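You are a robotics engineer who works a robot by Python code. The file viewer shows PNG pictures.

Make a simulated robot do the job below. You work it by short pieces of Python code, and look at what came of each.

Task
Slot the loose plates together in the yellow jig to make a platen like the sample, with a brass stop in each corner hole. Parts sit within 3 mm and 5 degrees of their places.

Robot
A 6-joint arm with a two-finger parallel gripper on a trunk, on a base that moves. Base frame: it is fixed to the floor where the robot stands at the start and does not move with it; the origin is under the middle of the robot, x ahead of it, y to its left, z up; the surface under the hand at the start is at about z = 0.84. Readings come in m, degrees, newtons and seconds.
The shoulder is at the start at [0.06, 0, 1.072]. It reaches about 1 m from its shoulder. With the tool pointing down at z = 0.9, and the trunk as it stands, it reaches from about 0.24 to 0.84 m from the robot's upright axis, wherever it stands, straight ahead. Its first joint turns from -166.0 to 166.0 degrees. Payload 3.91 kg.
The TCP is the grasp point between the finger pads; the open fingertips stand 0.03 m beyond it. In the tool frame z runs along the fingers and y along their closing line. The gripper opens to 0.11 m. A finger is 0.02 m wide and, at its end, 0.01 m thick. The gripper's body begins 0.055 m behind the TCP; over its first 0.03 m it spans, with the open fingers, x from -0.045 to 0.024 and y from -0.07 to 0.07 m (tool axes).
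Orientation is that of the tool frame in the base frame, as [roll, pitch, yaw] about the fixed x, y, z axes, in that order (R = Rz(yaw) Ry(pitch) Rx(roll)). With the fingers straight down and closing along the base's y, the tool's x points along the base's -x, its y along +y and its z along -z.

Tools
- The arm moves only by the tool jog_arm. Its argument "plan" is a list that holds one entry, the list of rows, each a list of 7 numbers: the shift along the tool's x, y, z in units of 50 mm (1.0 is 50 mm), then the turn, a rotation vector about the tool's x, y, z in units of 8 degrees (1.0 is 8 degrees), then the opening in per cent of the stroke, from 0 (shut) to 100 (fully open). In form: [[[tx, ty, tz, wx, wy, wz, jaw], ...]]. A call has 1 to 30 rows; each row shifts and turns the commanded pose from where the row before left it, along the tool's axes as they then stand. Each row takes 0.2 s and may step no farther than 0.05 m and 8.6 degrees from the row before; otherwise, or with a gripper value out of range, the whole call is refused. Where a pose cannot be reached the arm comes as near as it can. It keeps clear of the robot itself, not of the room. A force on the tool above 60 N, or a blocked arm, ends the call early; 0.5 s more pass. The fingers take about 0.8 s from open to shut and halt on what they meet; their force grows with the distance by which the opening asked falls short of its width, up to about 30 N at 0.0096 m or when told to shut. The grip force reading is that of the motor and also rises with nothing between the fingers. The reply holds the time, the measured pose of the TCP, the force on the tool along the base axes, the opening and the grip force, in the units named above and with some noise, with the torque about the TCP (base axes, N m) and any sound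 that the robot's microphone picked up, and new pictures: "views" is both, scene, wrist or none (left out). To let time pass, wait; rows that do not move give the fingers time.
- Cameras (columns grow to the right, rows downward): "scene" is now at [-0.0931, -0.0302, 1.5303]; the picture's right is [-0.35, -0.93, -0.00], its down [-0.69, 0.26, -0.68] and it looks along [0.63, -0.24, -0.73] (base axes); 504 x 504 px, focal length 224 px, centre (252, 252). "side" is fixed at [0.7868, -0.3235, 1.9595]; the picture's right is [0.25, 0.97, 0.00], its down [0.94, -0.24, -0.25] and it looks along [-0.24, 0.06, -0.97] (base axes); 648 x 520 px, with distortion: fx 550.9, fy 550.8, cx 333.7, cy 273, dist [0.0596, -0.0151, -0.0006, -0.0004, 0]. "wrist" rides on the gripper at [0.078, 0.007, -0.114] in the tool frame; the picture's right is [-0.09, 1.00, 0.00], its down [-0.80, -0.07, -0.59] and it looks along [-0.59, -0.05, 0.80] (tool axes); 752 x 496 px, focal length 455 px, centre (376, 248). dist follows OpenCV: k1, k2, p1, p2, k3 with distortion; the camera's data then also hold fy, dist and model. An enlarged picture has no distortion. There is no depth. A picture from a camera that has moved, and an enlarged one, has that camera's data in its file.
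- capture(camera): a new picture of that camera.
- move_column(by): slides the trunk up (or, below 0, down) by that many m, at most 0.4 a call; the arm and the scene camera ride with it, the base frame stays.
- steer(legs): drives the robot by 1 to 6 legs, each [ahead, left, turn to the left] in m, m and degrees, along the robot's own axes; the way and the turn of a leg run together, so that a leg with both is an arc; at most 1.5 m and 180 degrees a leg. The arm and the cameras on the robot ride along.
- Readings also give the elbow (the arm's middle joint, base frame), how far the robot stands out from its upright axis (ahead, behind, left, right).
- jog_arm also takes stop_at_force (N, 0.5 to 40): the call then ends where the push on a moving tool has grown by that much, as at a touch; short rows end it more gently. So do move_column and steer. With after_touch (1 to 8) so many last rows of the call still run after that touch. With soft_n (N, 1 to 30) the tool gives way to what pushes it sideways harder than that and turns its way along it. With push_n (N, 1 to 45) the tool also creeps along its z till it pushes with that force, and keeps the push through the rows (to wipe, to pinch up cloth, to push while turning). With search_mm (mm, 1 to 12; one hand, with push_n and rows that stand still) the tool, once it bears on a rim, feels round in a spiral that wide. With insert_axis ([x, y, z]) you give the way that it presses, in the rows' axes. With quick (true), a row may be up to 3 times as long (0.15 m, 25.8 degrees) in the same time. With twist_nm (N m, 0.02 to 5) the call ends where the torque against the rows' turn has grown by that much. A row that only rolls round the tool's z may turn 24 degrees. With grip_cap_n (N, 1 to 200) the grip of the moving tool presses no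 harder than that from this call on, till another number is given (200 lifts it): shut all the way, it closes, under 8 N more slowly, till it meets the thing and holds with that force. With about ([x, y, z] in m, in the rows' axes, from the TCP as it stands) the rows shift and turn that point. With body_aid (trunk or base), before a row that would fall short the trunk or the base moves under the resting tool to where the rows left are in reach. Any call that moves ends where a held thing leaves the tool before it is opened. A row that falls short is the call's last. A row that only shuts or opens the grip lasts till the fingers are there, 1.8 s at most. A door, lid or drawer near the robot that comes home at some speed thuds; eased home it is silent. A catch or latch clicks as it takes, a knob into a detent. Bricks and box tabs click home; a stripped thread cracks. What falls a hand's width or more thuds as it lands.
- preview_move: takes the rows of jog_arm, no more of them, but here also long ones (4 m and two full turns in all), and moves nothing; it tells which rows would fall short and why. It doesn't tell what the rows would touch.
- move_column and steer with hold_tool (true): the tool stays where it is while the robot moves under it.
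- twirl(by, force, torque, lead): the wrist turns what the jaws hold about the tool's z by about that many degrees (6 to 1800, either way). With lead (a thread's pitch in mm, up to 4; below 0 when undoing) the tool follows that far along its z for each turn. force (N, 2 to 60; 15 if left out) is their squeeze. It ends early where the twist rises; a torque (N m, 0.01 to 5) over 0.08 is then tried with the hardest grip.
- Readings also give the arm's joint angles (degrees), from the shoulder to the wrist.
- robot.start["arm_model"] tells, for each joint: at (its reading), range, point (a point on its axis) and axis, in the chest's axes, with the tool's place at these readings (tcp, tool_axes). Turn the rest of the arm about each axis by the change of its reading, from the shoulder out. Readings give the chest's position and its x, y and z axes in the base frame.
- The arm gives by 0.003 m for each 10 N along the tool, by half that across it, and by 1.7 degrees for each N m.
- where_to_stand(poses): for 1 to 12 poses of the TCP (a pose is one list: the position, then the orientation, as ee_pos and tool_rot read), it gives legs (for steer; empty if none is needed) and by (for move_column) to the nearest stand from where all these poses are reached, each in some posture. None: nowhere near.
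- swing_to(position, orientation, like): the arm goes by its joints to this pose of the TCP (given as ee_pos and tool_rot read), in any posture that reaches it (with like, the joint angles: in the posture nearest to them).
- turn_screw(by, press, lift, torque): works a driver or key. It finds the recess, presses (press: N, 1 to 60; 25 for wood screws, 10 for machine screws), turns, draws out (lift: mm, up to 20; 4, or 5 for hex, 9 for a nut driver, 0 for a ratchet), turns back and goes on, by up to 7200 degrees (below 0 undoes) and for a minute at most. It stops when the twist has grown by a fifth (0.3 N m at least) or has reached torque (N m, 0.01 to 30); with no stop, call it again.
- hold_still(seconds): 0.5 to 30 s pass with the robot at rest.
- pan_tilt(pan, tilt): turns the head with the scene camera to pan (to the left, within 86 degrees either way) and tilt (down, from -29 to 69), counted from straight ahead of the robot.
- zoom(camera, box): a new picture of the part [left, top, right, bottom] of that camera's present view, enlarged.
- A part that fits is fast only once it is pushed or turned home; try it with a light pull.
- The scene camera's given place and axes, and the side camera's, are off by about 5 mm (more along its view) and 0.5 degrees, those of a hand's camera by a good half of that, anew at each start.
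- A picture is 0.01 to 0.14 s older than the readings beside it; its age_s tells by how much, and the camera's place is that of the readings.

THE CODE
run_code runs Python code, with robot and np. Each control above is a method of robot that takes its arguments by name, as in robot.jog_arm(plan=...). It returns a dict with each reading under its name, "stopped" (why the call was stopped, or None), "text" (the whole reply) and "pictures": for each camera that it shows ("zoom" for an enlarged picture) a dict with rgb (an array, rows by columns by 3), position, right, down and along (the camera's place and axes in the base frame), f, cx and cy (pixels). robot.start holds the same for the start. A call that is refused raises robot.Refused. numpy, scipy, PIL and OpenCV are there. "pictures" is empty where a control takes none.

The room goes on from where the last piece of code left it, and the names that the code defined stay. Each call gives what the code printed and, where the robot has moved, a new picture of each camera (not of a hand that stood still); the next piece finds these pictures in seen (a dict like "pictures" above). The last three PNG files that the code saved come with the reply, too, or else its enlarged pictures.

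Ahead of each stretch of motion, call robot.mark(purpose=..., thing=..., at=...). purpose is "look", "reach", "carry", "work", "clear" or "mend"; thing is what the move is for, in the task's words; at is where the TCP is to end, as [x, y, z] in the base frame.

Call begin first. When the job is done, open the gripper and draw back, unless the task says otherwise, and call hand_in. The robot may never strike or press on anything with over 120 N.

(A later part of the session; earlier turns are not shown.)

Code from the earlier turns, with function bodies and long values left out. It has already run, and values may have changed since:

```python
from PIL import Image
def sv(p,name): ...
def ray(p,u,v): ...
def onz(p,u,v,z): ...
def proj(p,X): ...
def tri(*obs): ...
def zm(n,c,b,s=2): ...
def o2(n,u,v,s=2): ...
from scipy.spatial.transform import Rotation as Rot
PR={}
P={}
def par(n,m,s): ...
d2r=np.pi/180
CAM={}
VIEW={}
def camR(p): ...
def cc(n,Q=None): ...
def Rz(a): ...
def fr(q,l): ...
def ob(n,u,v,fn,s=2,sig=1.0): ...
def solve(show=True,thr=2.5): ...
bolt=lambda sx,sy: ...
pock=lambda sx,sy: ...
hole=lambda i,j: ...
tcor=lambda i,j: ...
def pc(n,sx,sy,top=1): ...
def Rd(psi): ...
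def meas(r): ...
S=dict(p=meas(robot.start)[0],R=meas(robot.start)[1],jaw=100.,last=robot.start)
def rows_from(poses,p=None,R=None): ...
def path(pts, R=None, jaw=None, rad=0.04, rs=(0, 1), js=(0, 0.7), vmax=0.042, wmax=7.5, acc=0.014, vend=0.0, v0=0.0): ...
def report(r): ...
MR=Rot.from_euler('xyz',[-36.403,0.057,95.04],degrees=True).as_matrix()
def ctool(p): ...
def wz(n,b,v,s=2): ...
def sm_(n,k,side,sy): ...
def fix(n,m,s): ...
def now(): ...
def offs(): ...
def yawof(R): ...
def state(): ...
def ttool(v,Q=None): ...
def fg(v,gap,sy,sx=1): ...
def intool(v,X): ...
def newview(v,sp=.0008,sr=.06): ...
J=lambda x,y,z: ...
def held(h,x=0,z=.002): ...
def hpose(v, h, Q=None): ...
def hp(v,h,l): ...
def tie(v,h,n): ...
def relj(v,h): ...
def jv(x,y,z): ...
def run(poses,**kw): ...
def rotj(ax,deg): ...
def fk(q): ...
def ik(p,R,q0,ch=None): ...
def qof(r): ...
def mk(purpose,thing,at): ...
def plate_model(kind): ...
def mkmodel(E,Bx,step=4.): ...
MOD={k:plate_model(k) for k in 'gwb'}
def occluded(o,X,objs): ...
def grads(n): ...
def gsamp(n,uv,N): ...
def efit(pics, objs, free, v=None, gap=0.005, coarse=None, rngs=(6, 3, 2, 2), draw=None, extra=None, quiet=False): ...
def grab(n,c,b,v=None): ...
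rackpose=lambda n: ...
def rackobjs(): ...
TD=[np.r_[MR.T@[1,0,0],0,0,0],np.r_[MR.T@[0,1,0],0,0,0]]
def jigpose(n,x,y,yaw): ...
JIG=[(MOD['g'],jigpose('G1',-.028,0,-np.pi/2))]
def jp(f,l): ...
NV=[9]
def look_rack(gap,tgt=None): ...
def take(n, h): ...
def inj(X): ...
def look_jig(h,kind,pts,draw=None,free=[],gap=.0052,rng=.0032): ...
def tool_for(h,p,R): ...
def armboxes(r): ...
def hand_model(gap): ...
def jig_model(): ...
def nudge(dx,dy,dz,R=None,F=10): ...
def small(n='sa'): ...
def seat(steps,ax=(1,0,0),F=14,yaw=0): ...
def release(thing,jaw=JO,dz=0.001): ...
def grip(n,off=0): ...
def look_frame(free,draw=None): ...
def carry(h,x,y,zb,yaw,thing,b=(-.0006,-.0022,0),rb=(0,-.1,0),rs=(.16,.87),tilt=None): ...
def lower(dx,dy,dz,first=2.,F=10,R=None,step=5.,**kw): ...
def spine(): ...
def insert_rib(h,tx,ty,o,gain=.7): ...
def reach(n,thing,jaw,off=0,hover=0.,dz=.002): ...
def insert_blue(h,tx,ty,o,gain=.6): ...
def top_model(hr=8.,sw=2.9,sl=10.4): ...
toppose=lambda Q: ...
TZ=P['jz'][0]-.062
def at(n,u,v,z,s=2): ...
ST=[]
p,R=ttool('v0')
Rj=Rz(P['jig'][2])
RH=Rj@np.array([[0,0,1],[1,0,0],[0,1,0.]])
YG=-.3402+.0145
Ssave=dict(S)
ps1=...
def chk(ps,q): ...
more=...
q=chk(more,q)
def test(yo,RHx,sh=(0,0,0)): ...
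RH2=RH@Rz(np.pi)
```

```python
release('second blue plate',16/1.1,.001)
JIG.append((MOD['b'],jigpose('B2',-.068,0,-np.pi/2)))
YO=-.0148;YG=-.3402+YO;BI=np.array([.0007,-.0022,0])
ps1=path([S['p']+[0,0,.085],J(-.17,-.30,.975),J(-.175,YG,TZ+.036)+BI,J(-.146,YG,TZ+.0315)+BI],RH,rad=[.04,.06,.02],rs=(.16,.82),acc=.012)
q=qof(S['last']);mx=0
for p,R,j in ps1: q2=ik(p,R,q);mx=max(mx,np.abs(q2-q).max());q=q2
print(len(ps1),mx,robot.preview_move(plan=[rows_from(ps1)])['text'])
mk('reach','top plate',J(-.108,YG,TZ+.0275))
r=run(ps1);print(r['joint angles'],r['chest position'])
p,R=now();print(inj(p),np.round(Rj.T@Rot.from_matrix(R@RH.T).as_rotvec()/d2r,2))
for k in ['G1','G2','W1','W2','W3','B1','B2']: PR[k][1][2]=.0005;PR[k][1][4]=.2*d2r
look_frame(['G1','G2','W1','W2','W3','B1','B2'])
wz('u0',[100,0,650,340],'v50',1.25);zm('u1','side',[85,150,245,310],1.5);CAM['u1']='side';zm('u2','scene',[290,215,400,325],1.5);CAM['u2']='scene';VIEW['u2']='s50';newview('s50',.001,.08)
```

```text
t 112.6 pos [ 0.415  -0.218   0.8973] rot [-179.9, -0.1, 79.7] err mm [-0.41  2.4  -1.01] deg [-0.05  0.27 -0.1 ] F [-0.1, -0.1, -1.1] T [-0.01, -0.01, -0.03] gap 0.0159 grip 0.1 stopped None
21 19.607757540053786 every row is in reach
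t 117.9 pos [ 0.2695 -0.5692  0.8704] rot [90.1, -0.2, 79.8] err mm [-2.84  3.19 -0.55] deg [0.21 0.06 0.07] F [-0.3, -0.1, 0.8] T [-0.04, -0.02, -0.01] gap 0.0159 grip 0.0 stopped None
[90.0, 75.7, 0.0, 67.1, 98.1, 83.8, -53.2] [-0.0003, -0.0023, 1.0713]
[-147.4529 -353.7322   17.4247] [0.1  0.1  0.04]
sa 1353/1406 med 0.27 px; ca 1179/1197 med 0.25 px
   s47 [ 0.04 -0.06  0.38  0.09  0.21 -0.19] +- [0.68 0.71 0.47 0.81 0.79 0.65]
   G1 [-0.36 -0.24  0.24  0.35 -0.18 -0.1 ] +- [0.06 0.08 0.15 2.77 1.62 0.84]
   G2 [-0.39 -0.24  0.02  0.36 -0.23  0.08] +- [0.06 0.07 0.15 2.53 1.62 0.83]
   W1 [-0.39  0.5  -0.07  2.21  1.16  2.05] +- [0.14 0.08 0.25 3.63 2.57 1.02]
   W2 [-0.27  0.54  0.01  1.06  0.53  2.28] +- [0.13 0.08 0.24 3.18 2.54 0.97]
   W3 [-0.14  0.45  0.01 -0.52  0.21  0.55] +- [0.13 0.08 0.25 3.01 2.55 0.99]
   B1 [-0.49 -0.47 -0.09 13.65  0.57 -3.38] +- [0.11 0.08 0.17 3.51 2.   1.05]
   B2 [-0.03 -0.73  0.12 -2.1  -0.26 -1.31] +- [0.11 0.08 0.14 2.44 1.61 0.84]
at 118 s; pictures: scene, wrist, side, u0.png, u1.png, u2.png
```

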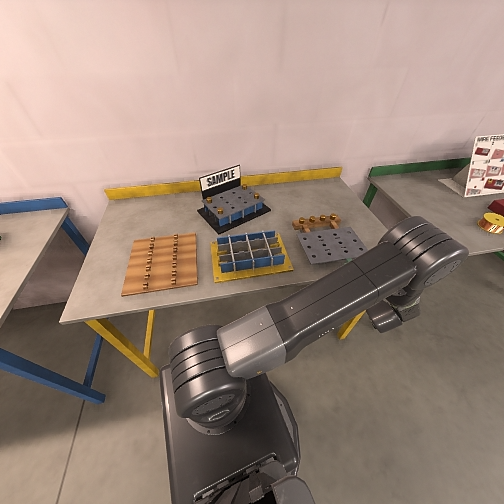

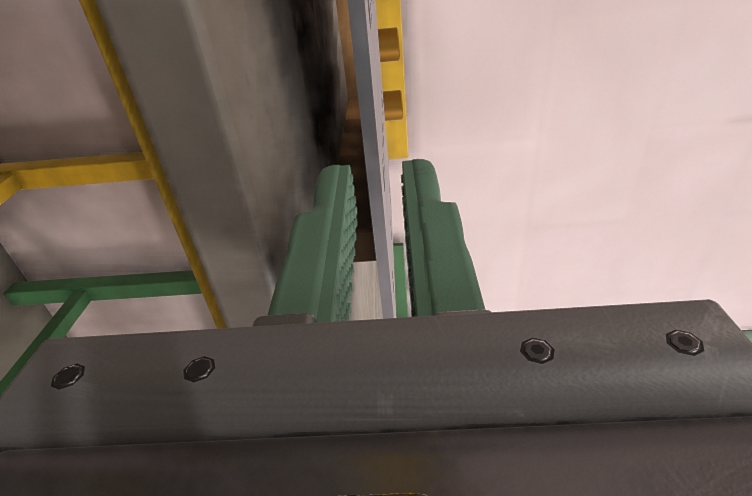

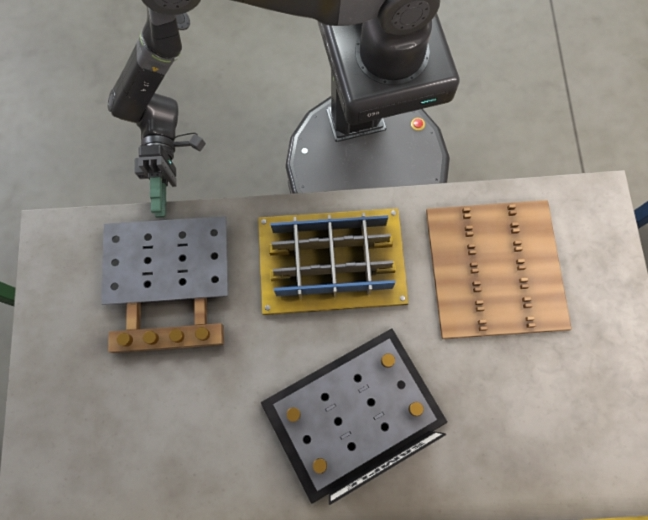

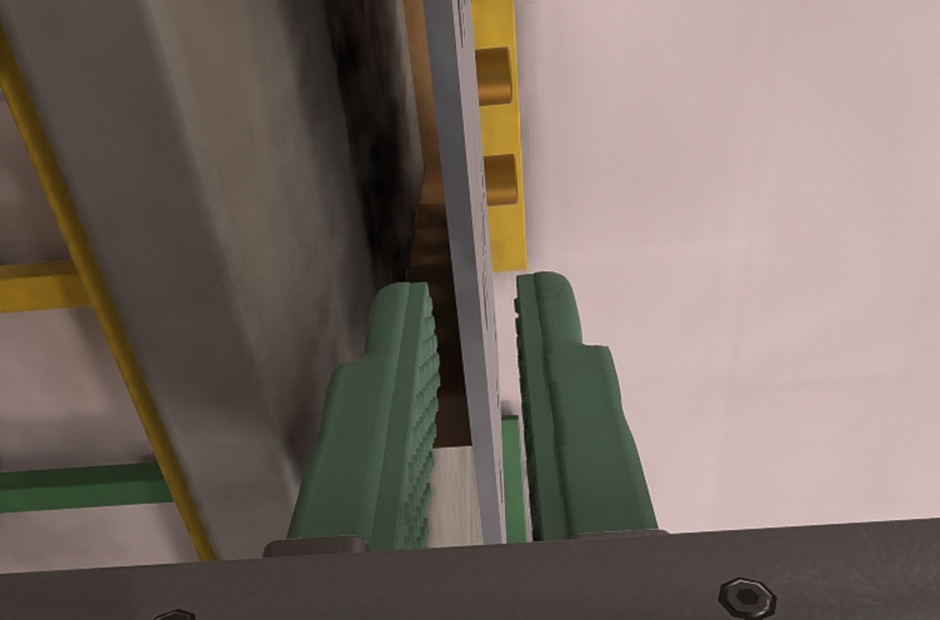

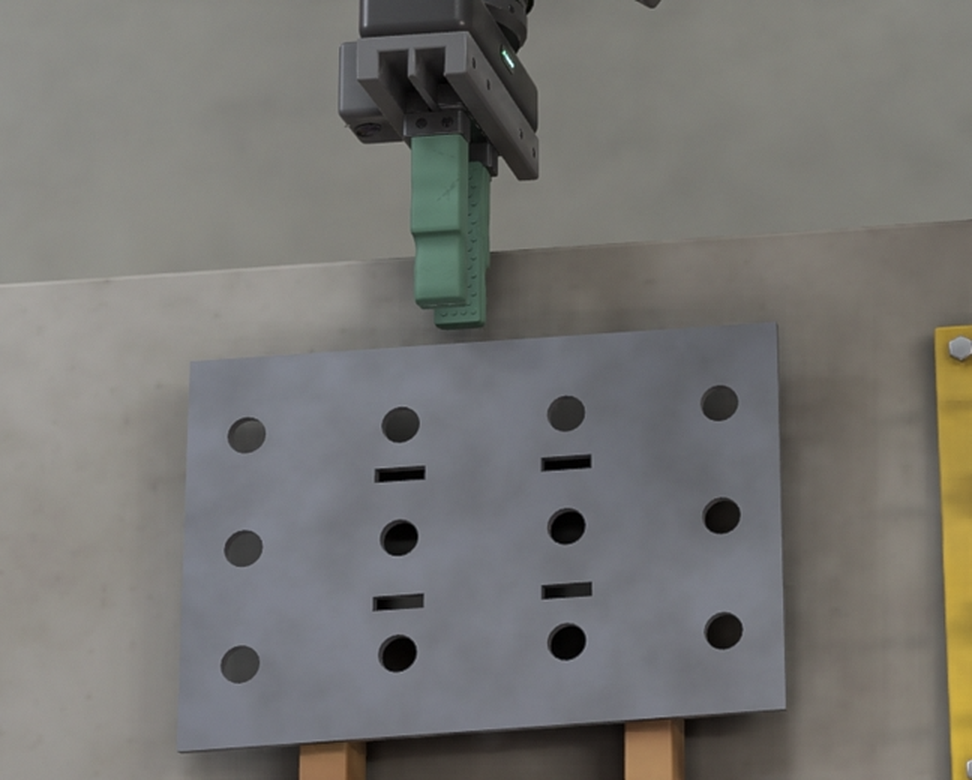

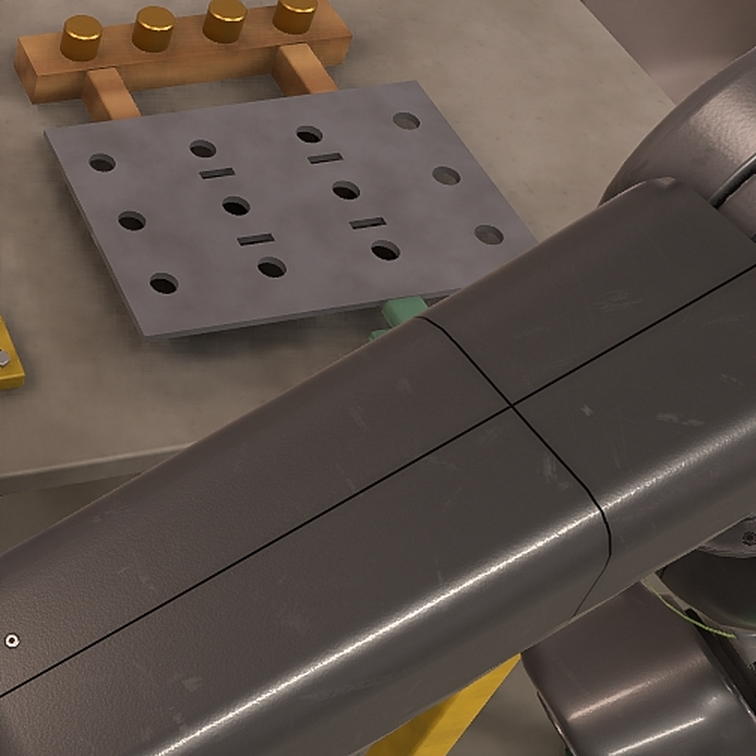

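```python
NV[0]=51
VD=[np.r_[MR.T@[0,1,0],0,0,0]]
efit(['u0'],[(MOD['t'],toppose)],['v50'],'v50',.016,coarse=('v50',VD,.0032))
t=inj(ttool('v50')[0]);print(t,at('u1',461,322,TZ+.021,1.5))
def slide(d,first,F=5,step=5.,R=None,hold=0,**kw):
    # first: part of the shift that is made in the first row (mm, jig axes)
    R=S['R'] if R is None else R;d=np.array(d,float);first=np.array(first,float);n=int(np.ceil(np.linalg.norm(d-first)/step))
    ps=[(S['p']+jv(*(first+(d-first)*i/n)),R,S['jaw']) for i in range(0 if np.any(first) else 1,n+1)]
    return run(ps+[ps[-1]]*hold,stop_at_force=F,**kw)
dz=15.7-t[2];dy=YG*1e3-t[1]
r=slide([-108.3-t[0],.6*dy,dz],[4,.6*dy,dz],F=4)
def look_edge(gap):
    v='v%d'%NV[0];NV[0]+=1;grab('wa','wrist',[100,0,650,340],v);grab('sa','side',[85,150,245,310])
    efit(['wa'],[(MOD['t'],toppose)],[v],v,gap,coarse=(v,VD,.0032));t=inj(ttool(v)[0]);print('tcp in jig',t,np.round(Rj.T@Rot.from_matrix(ttool(v)[1]@RH.T).as_rotvec()/d2r,2));return v,t
v,t=look_edge(.016);small()
```

```text
u0 209/229 med 0.54 px
   v50 [ 0.15  0.27  0.24 -0.17 -0.14 -0.75] +- [0.15 0.55 0.76 1.01 0.61 0.82]
[-147.4391 -354.1234   17.5201] [-118.0592 -352.581     9.    ]
t 120.2 pos [ 0.309  -0.5769  0.8693] rot [90.1, -0.2, 79.8] err mm [-1.75  2.98  0.17] deg [0.21 0.06 0.07] F [0.3, -0.5, -0.4] T [0.01, -0.01, -0.01] gap 0.0159 grip 0.0 stopped None
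wa 180/209 med 0.59 px
   v51 [-0.28  0.14 -0.11  0.06  1.31 -0.16] +- [0.13 0.62 0.75 1.03 0.61 0.79]
tcp in jig [-106.8063 -354.6822   16.9695] [0.11 0.17 0.05]
at 120 s; pictures: scene, wrist, side, view.png
```

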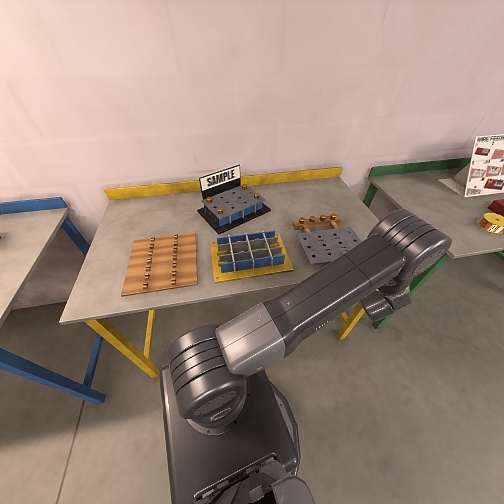

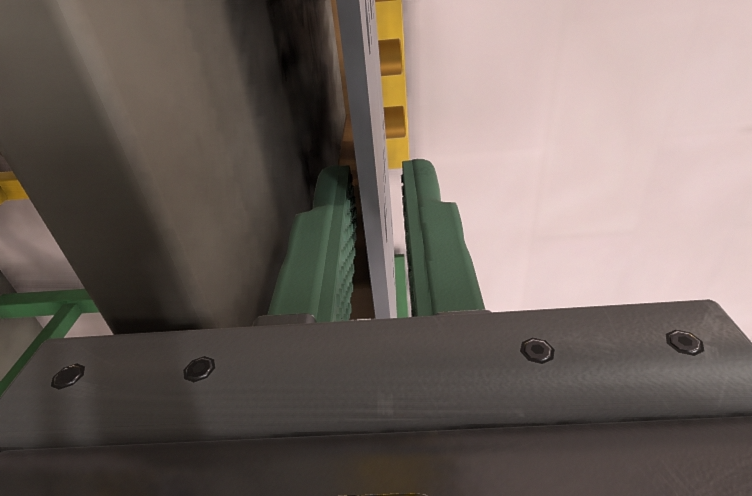

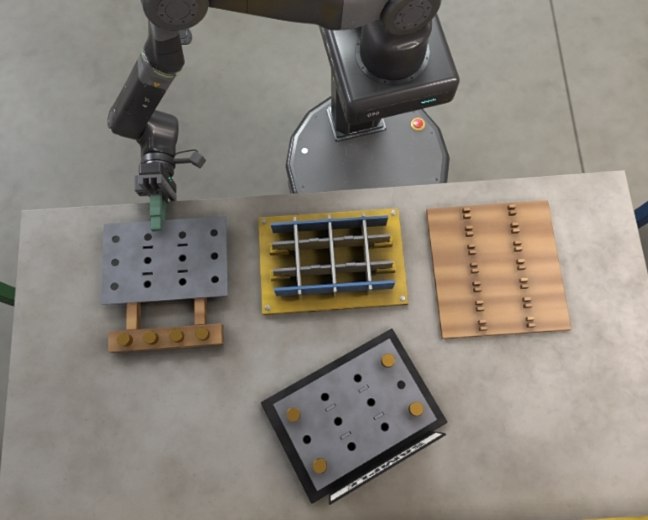

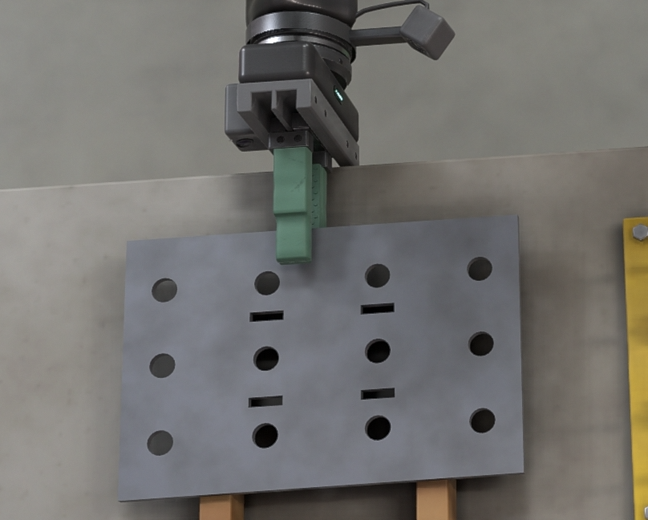

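```python
r=run([(S['p'],S['R'],0)]*3)
print(Rj.T@r['force'],Rj.T@r['ft_torque'])
p,R=now();print(inj(p),np.round(Rj.T@Rot.from_matrix(R@RH.T).as_rotvec()/d2r,2))
grab('wa','wrist',[250,0,500,165]);small('wa')
```

```text
t 121.4 pos [ 0.3096 -0.5753  0.8689] rot [90.2, 0.0, 79.4] err mm [-1.15  4.58 -0.23] deg [ 0.04  0.2  -0.33] F [-0.2, 0.6, -1.9] T [-0.07, 0.06, -0.06] gap 0.0047 grip 30.4 stopped None
  > mean force: [-0.49, 0.53, -1.19]
[-0.3037  0.5548 -1.9   ] [-0.0796  0.0466 -0.06  ]
[-107.8388 -353.665    16.7939] [ 0.05  0.25 -0.6 ]
at 121 s; pictures: scene, wrist, side, view.png
```

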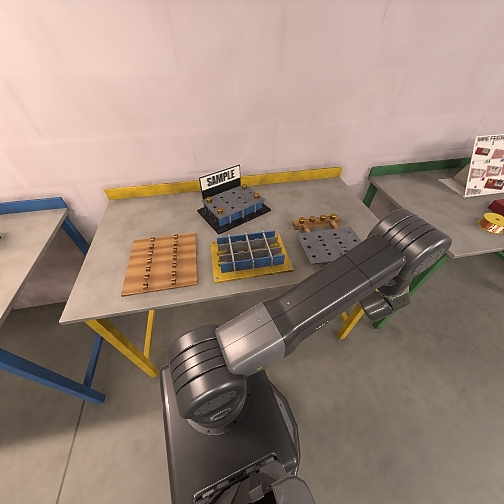

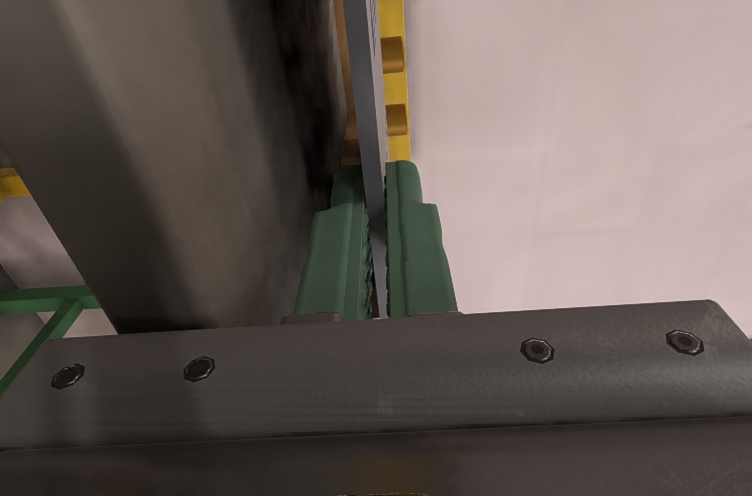

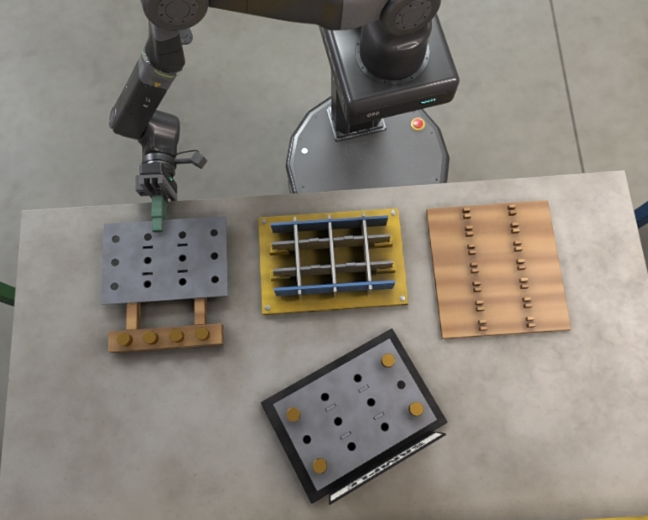

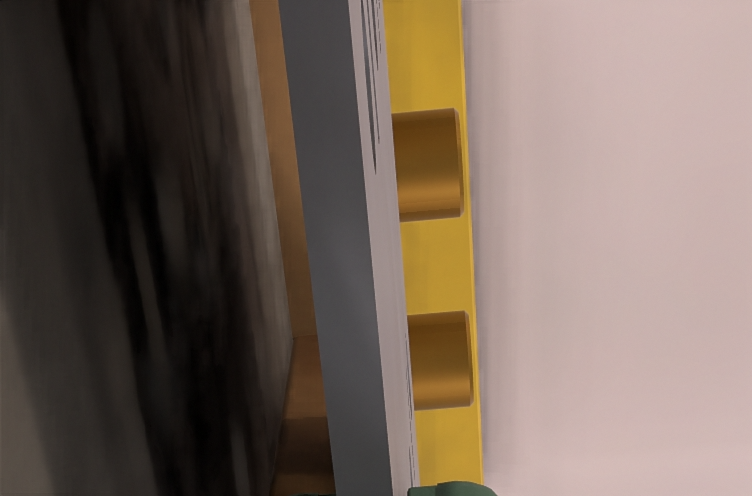

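```python
mk('work','top plate',J(-.126,YG,TZ+.029))
r=slide([-18,0,5],[-2,0,3],F=30,hold=3)
def ft(r): print('F jig',np.round(Rj.T@r.get('mean force',r['force']),2),'T jig',np.round(Rj.T@r['ft_torque'],2))
def hs():
    p,R=now();print('hand',np.round(inj(p),1),np.round(Rj.T@Rot.from_matrix(R@RH.T).as_rotvec()/d2r,2),'cmd',np.round(inj(S['p']),1))
ft(r);hs()
grab('wa','wrist',[100,0,650,340]);grab('sa','side',[85,150,245,310]);small()
```

```text
t 123.2 pos [ 0.2909 -0.5734  0.8718] rot [91.1, 0.0, 79.2] err mm [-2.14  3.28 -2.33] deg [ 0.2   1.08 -0.53] F [-0.4, 0.3, -9.5] T [0.07, 0.6, 0.03] gap 0.0047 grip 29.8 stopped None
  > mean force: [0.87, -0.08, -11.05]
F jig [  0.87   0.08 -11.05] T jig [-0.04  0.6   0.03]
hand [-124.4 -353.2   19.1] [ 0.08  1.13 -0.46] cmd [-123.8 -357.6   22.7]
at 123 s; pictures: scene, wrist, side, view.png
```

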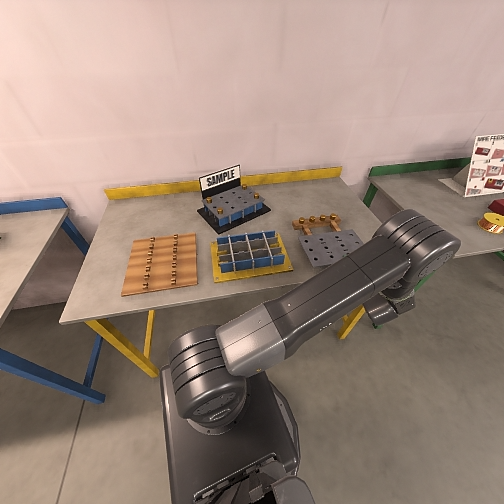

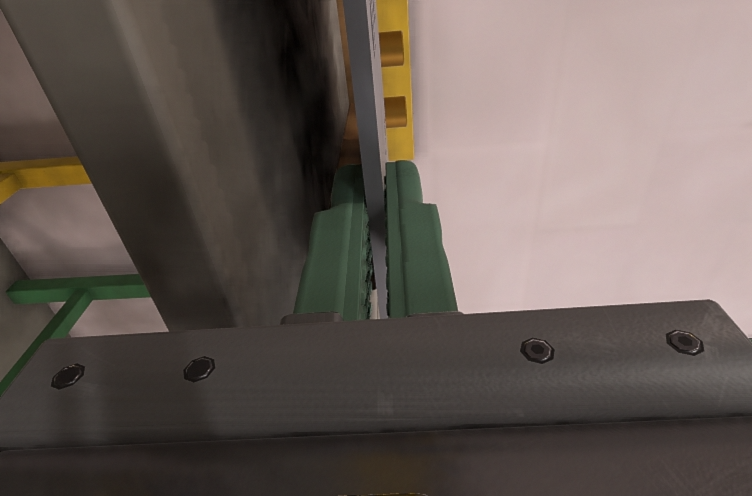

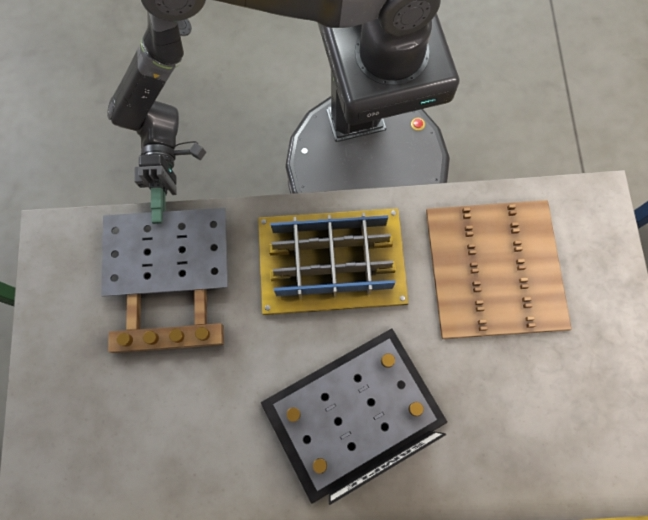

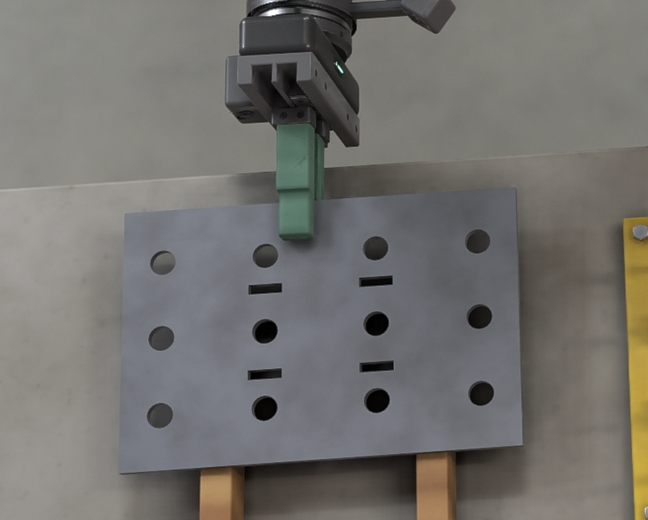

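```python
mk('reach','top plate',J(-.111,YG,TZ+.0275))
q=S['p']+jv(0,0,-5.6)
r=run([(S['p']+jv(0,0,-3.5),S['R'],0),(q,S['R'],0),(q,S['R'],13/1.1),(q,S['R'],13/1.1)]);hs()
s='s%d'%NV[0];grab('sa','side',[85,170,245,330]);grab('ca','scene',[290,205,385,300],s)
P['top'][:2]+=jv(-17.3,0,0)[:2]
JD=[np.r_[Rj[:2,0],0],np.r_[Rj[:2,1],0]]
efit(['sa'],[(MOD['t'],toppose)],['top'],coarse=('top',JD,.003),rngs=(4,3,2,2))
pt=inj(toppose(P)[0]);print('top in jig',pt,(P['top'][2]-P['jig'][2])/d2r)
t=(inj(now()[0])+inj(meas(r)[0]))/2;print(t)
dx=pt[0]-85+41-29.8-t[0];dy=pt[1]-15.2-t[1]
assert t[0]+dx<-107.5
r=slide([dx,dy,0],[0,0,0],F=4);hs()
assert not r['stopped']
r=run([(S['p'],S['R'],0)]);hs();ft(r)
zm('u1','side',[100,165,208,252],1.5);CAM['u1']='side';wz('u0',[100,0,650,340],'v55',1.25)
```

```text
t 124.5 pos [ 0.2899 -0.5741  0.8676] rot [90.0, 0.0, 79.8] err mm [-3.14  2.58 -0.93] deg [-0.   -0.    0.07] F [0.2, 0.7, -0.8] T [0.0, -0.02, -0.04] gap 0.0129 grip 0.1 stopped None
  > mean force: [0.52, -0.04, 0.18]
hand [-125.9 -355.7   15.6] [ 0.09  0.15 -0.08] cmd [-123.8 -357.6   17.1]
sa 440/467 med 0.27 px
   top [ 380.44 -575.66 -173.02] +- [0.07 0.08 0.93]
top in jig [ -37.9585 -340.9859   18.0615] 0.3519805747246602
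[-126.598  -355.6579   15.8924]
t 125.6 pos [ 0.3042 -0.5758  0.8692] rot [90.3, -0.2, 79.8] err mm [-3.35  4.04  0.67] deg [0.25 0.26 0.07] F [0.7, -0.1, 0.2] T [-0.04, 0.02, 0.01] gap 0.0129 grip 0.1 stopped None
hand [-111.5 -354.    16.6] [ 0.14  0.22 -0.03] cmd [-108.9 -358.1   17.1]
t 126.9 pos [ 0.306  -0.5766  0.8678] rot [90.0, 0.0, 79.8] err mm [-1.55  3.24 -0.73] deg [-0.   -0.    0.07] F [-1.0, -0.7, -0.5] T [-0.16, -0.16, -0.02] gap 0.0048 grip 30.0 stopped None
  > mean force: [-0.23, -0.06, -0.27]
hand [-109.1 -353.9   15.7] [-0.02  0.03  0.05] cmd [-108.9 -358.1   17.1]
F jig [-0.22 -0.1  -0.27] T jig [-0.13 -0.19 -0.02]
at 127 s; pictures: scene, wrist, side, u1.png, u0.png
```

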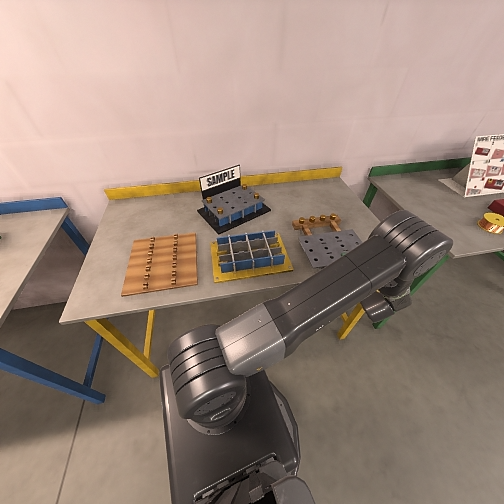

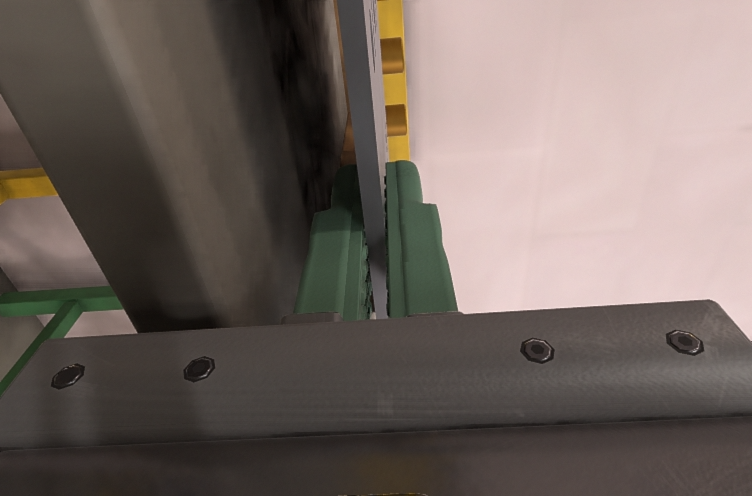

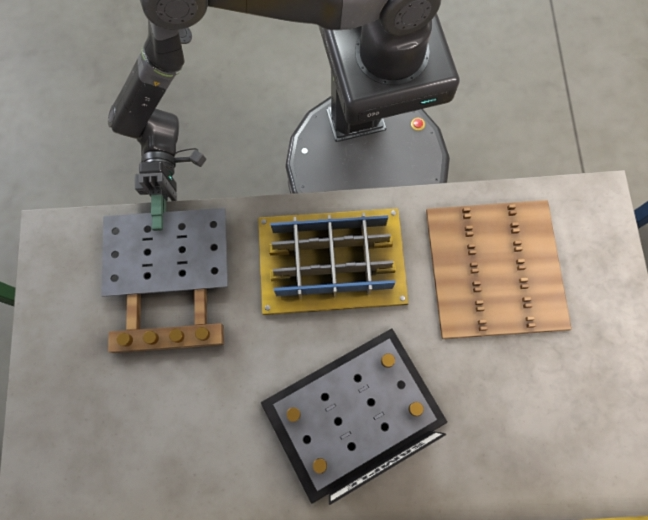

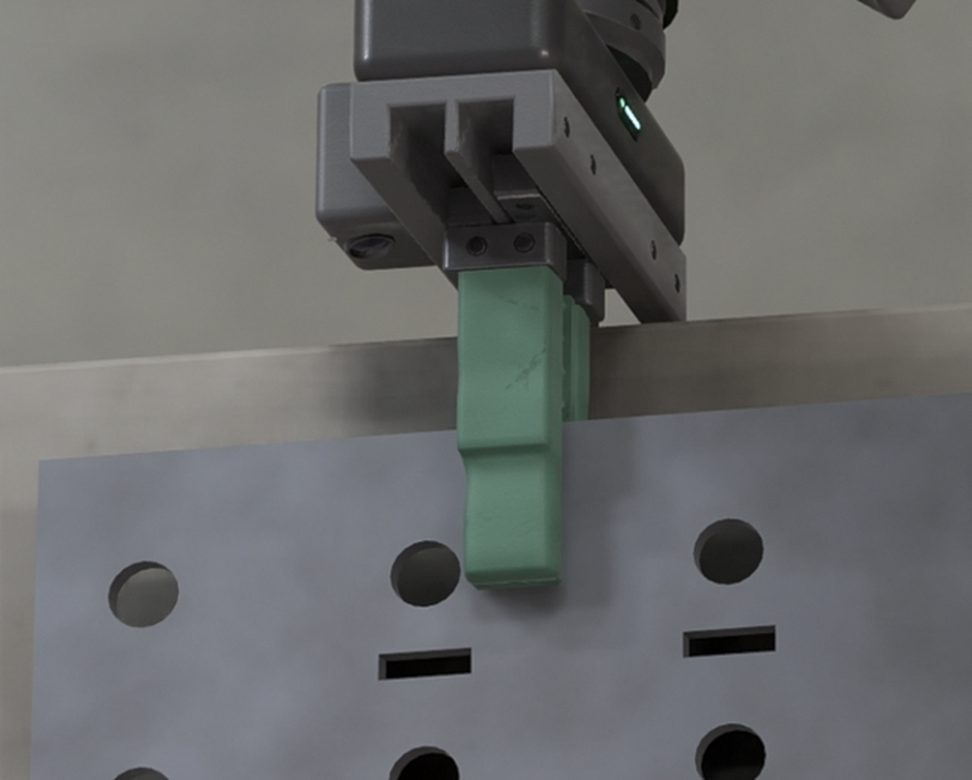

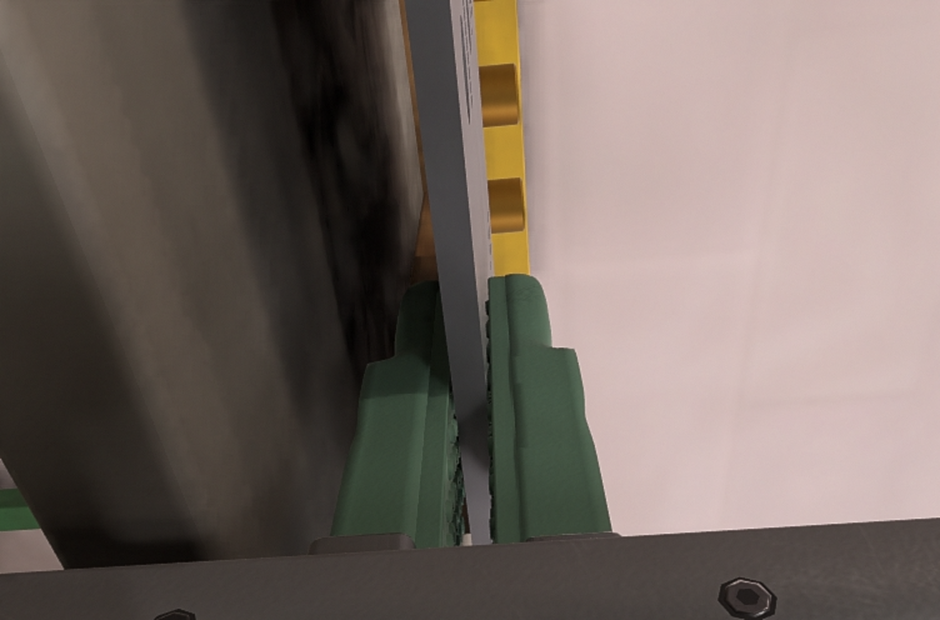

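```python
grab('sa','side',[85,170,245,330]);efit(['sa'],[(MOD['t'],toppose)],['top'],'v55',rngs=(4,3,2,2))
tp_,tR_=toppose(P)
def onplate(n,u,v,dz=0,s=1.5): return tR_.T@(onz(cc(n),(u+.5)/s-.5,(v+.5)/s-.5,tp_[2]+dz)-tp_)*1e3
print('tip',onplate('u1',520,587,.001),'side',onplate('u1',562,500,.001),onplate('u1',562,560,.001),'tcp',tR_.T@(ttool('v55')[0]-tp_)*1e3)
print('rail corners',onplate('u1',351,159,.0525),onplate('u1',552,147,.0525))
mk('carry','top plate',J(-.102,YO,TZ+.069))
R1=rotj([0,1,0],-2.0)@rotj([1,0,0],.35)@S['R'];p0=S['p'].copy()
ps=[(p0+jv(-1*t,0,14*t),Rot.from_rotvec(min(1,t*1.6)*Rot.from_matrix(R1@S['R'].T).as_rotvec()).as_matrix()@S['R'],0) for t in (.12,.35,.62,.87,1,1,1)]
r=run(ps);ft(r);hs()
grab('wa','wrist',[100,0,650,340]);small('wa')
```

```text
sa 432/458 med 0.25 px
   top [ 380.43 -575.63 -173.07] +- [0.07 0.08 0.93]
tip [-44.3866 -12.642    1.    ] side [-65.0354  -2.9529   1.    ] [-50.2514  -2.9564   1.    ] tcp [-71.1847 -12.4943  -2.3559]
rail corners [-130.457   -35.1522   52.5   ] [-129.867    10.0413   52.5   ]
t 128.6 pos [ 0.3037 -0.5764  0.8802] rot [88.7, -0.4, 79.6] err mm [-2.87  3.26 -2.33] deg [ 0.17  0.68 -0.14] F [0.1, -0.5, -14.8] T [-0.03, 1.15, 0.02] gap 0.0049 grip 29.9 stopped None
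  > mean force: [-0.1, 0.02, -15.05]
F jig [ -0.1    0.   -15.05] T jig [-0.23  1.13  0.02]
hand [-112.3 -353.8   28.7] [ 0.37 -1.26 -0.17] cmd [-109.9 -358.1   31.1]
at 129 s; pictures: scene, wrist, side, view.png
```

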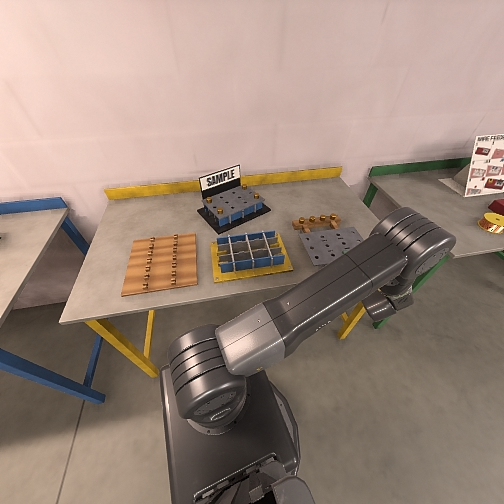

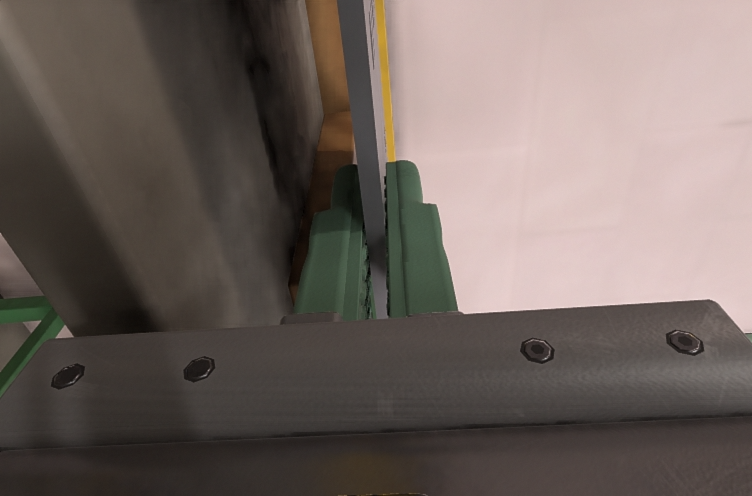

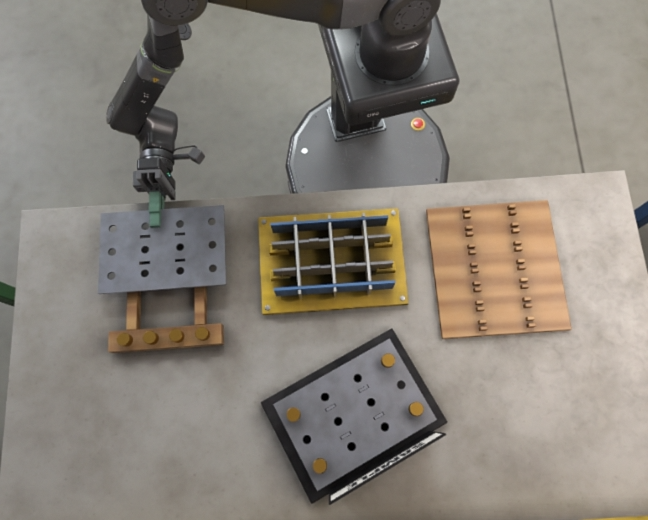

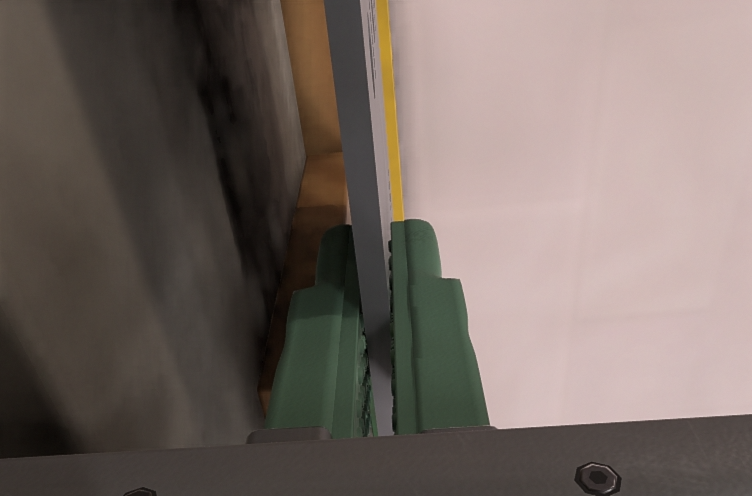

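```python
RT=np.array([[0,0,1],[1,0,0],[0,1,0.]])   # tool axes in plate axes
par('ht',[-.0742,-.0127,-.0025,0,0,.3*d2r],[.0004,.0004,.0001,.2*d2r,.2*d2r,.3*d2r])
def tpose(v,h,Q=None):
    Q=Q or P;p,R=ttool(v,Q);Rp=R@RT.T@Rot.from_rotvec(Q[h][3:]).as_matrix();return p-Rp@Q[h][:3],Rp
def look_top(h='ht',draw=None,gap=.005):
    v='v%d'%NV[0];s='s%d'%NV[0];NV[0]+=1
    grab('wa','wrist',[100,0,650,340],v);grab('sa','side',[250,190,410,318]);grab('ca','scene',[208,212,298,299],s)
    objs=JIG+[(MOD['t'],lambda Q:tpose(v,h,Q))]
    efit(['sa'],objs,[v],v,gap,coarse=(v,[np.r_[MR.T@[1,0,0],0,0,0],np.r_[MR.T@[0,0,1],0,0,0]],.0032),rngs=(4,),quiet=True)
    efit(['wa','sa','ca'],objs,[v,h,s],v,gap,rngs=(4,3,2,2),draw=draw)
    p,R=tpose(v,h);o=inj(p)
    print('plate top centre',np.round(o,2),'rpy',np.round(Rot.from_matrix(Rj.T@R).as_euler('xyz',degrees=True),2),'tcp',np.round(inj(ttool(v)[0]),2),'cmd',np.round(inj(S['p']),2));return v,o
NV[0]=56
JZ=P['jz'][0]-.05
tg=J((-28.8-74.2+1.3)*1e-3,(-1-12.7-2.5)*1e-3,JZ+.0705)
R2=rotj([0,0,1],-.15)@rotj([1,0,0],-.25)@rotj([0,1,0],.85)@S['R']
a=inj(S['p'])*1e-3
ps=path([J(a[0],a[1]+.02,JZ+.09),np.r_[tg[:2],JZ+.09],tg],R2,rad=[.04,.02],vmax=.03,acc=.006)
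print(len(ps),robot.preview_move(plan=[rows_from(ps)])['text'])
r=run(ps);ft(r);hs()
v,o=look_top(draw=['wa','sa'])
```

```text
18 every row is in reach
t 133.2 pos [ 0.3732 -0.2436  0.9239] rot [88.9, -0.1, 79.6] err mm [-2.4   1.11  1.95] deg [0.01 0.05 0.01] F [0.6, 1.0, -14.5] T [-0.01, 1.16, 0.05] gap 0.0049 grip 30.1 stopped None
F jig [  0.41   1.09 -14.5 ] T jig [-0.22  1.14  0.05]
hand [-103.1  -14.5   71.3] [ 0.32 -1.12 -0.29] cmd [-101.7  -16.2   70.5]
wa 336/424 med 0.67 px; sa 712/734 med 0.25 px; ca 197/202 med 0.24 px
   v56 [ 0.64 -0.85 -0.18  0.27 -0.09 -0.3 ] +- [0.16 0.23 0.29 0.95 0.72 0.9 ]
   ht [-74.07 -12.45  -2.57  -2.09   6.78   6.94] +- [0.3  0.16 0.06 1.32 0.75 1.16]
   s56 [ 0.13 -0.49  0.2   0.37  0.01  0.68] +- [0.74 0.73 0.81 0.87 0.9  1.16]
plate top centre [-28.75  -1.09  75.59] rpy [ 0.19 -0.72  0.13] tcp [-102.75  -13.7    72.05] cmd [-101.7  -16.2   70.5]
at 133 s; pictures: scene, wrist, side, fit_wa.png, fit_sa.png
```

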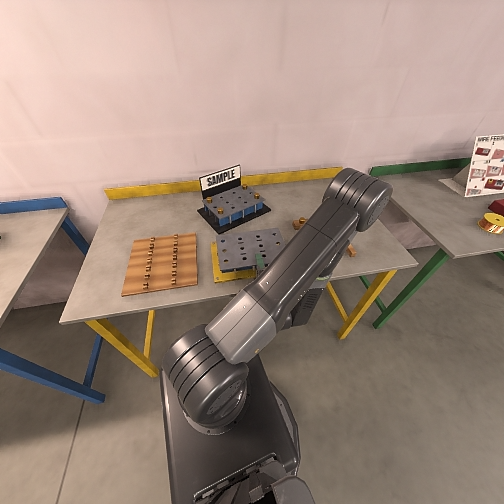

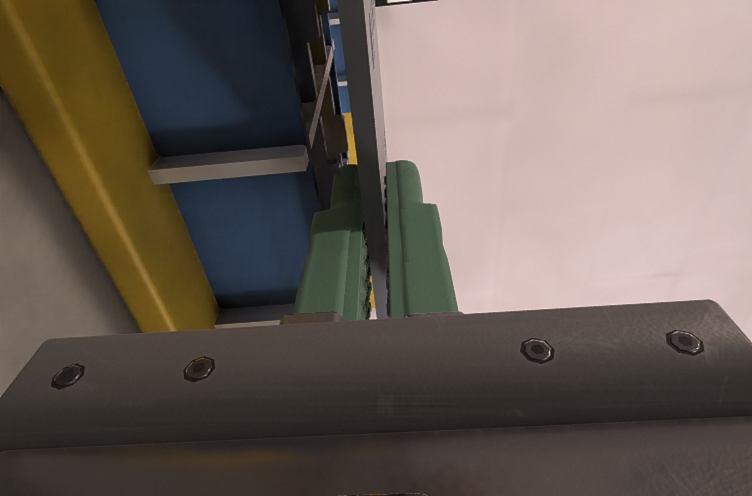

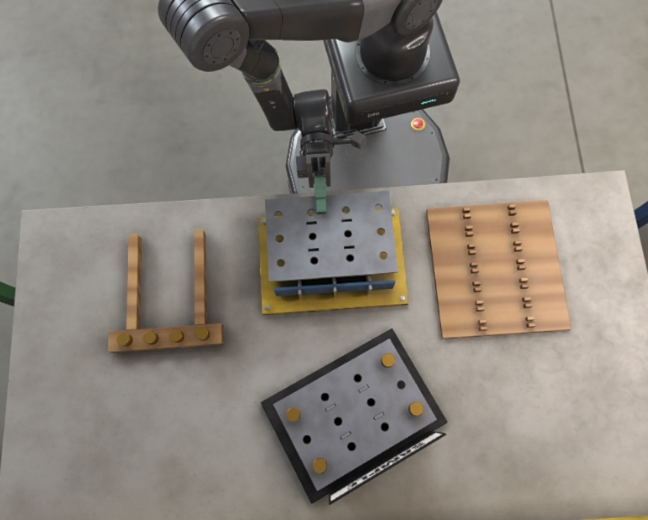

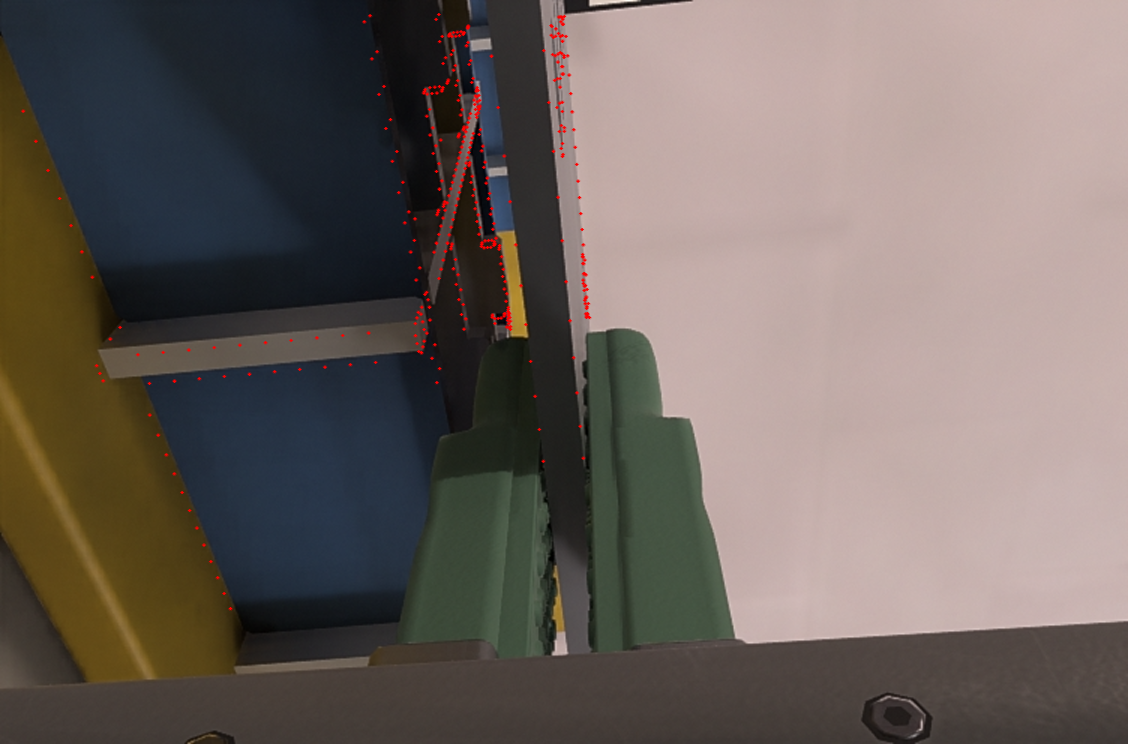

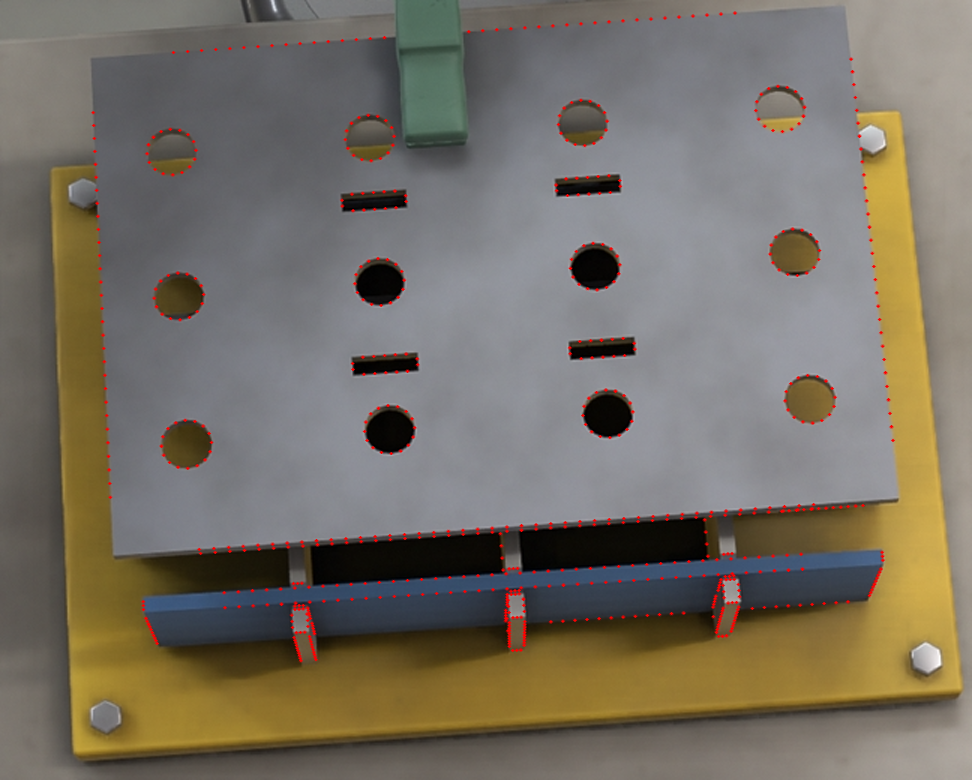

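```python
def look_top(h='ht',draw=None,gap=.005):
    v='v%d'%NV[0];s='s%d'%NV[0];NV[0]+=1
    grab('wa','wrist',[100,0,650,340],v);grab('wb','wrist',[100,60,400,258],v);grab('sa','side',[250,190,410,318]);grab('ca','scene',[208,212,298,299],s)
    objs=JIG+[(MOD['t'],lambda Q:tpose(v,h,Q))]
    blind=dict(X=np.zeros((0,3)),T=np.zeros((0,3)),B=MOD['t']['B'])
    near=[JIG[3],JIG[4],JIG[5],JIG[7],(blind,objs[-1][1])]
    efit(['wa','wb'],near,[v],v,gap,coarse=(v,TD,.0032),rngs=(4,2),quiet=True)
    efit(['sa'],objs,[h],v,gap,coarse=(h,[[1,0,0,0,0,0],[0,1,0,0,0,0]],.0028),rngs=(4,),quiet=True)
    efit(['wa','wb','sa','ca'],objs,[v,h,s],v,gap,rngs=(3,2,2,2),draw=draw)
    p,R=tpose(v,h);o=inj(p)
    print('plate top centre',np.round(o,2),'rpy',np.round(Rot.from_matrix(Rj.T@R).as_euler('xyz',degrees=True),2),'tcp',np.round(inj(ttool(v)[0]),2),'cmd',np.round(inj(S['p']),2));return v,o
v,o=look_top(draw=['wa'])
```

```text
wa 418/429 med 0.51 px; wb 268/281 med 0.49 px; sa 709/734 med 0.25 px; ca 194/198 med 0.25 px
   v57 [ 0.08  0.31 -0.52 -0.39  0.81 -1.06] +- [0.09 0.12 0.15 0.65 0.46 0.68]
   ht [-74.89 -13.2   -2.56  -1.43   6.52   7.85] +- [0.15 0.11 0.04 1.08 0.53 0.95]
   s57 [ 0.17 -0.24  0.24  0.09  0.03  0.25] +- [0.74 0.72 0.8  0.86 0.9  1.13]
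plate top centre [-28.94  -1.08  75.09] rpy [ 0.16 -0.75  0.14] tcp [-103.76  -14.46   71.51] cmd [-101.7  -16.2   70.5]
at 133 s; pictures: fit_wa.png
```

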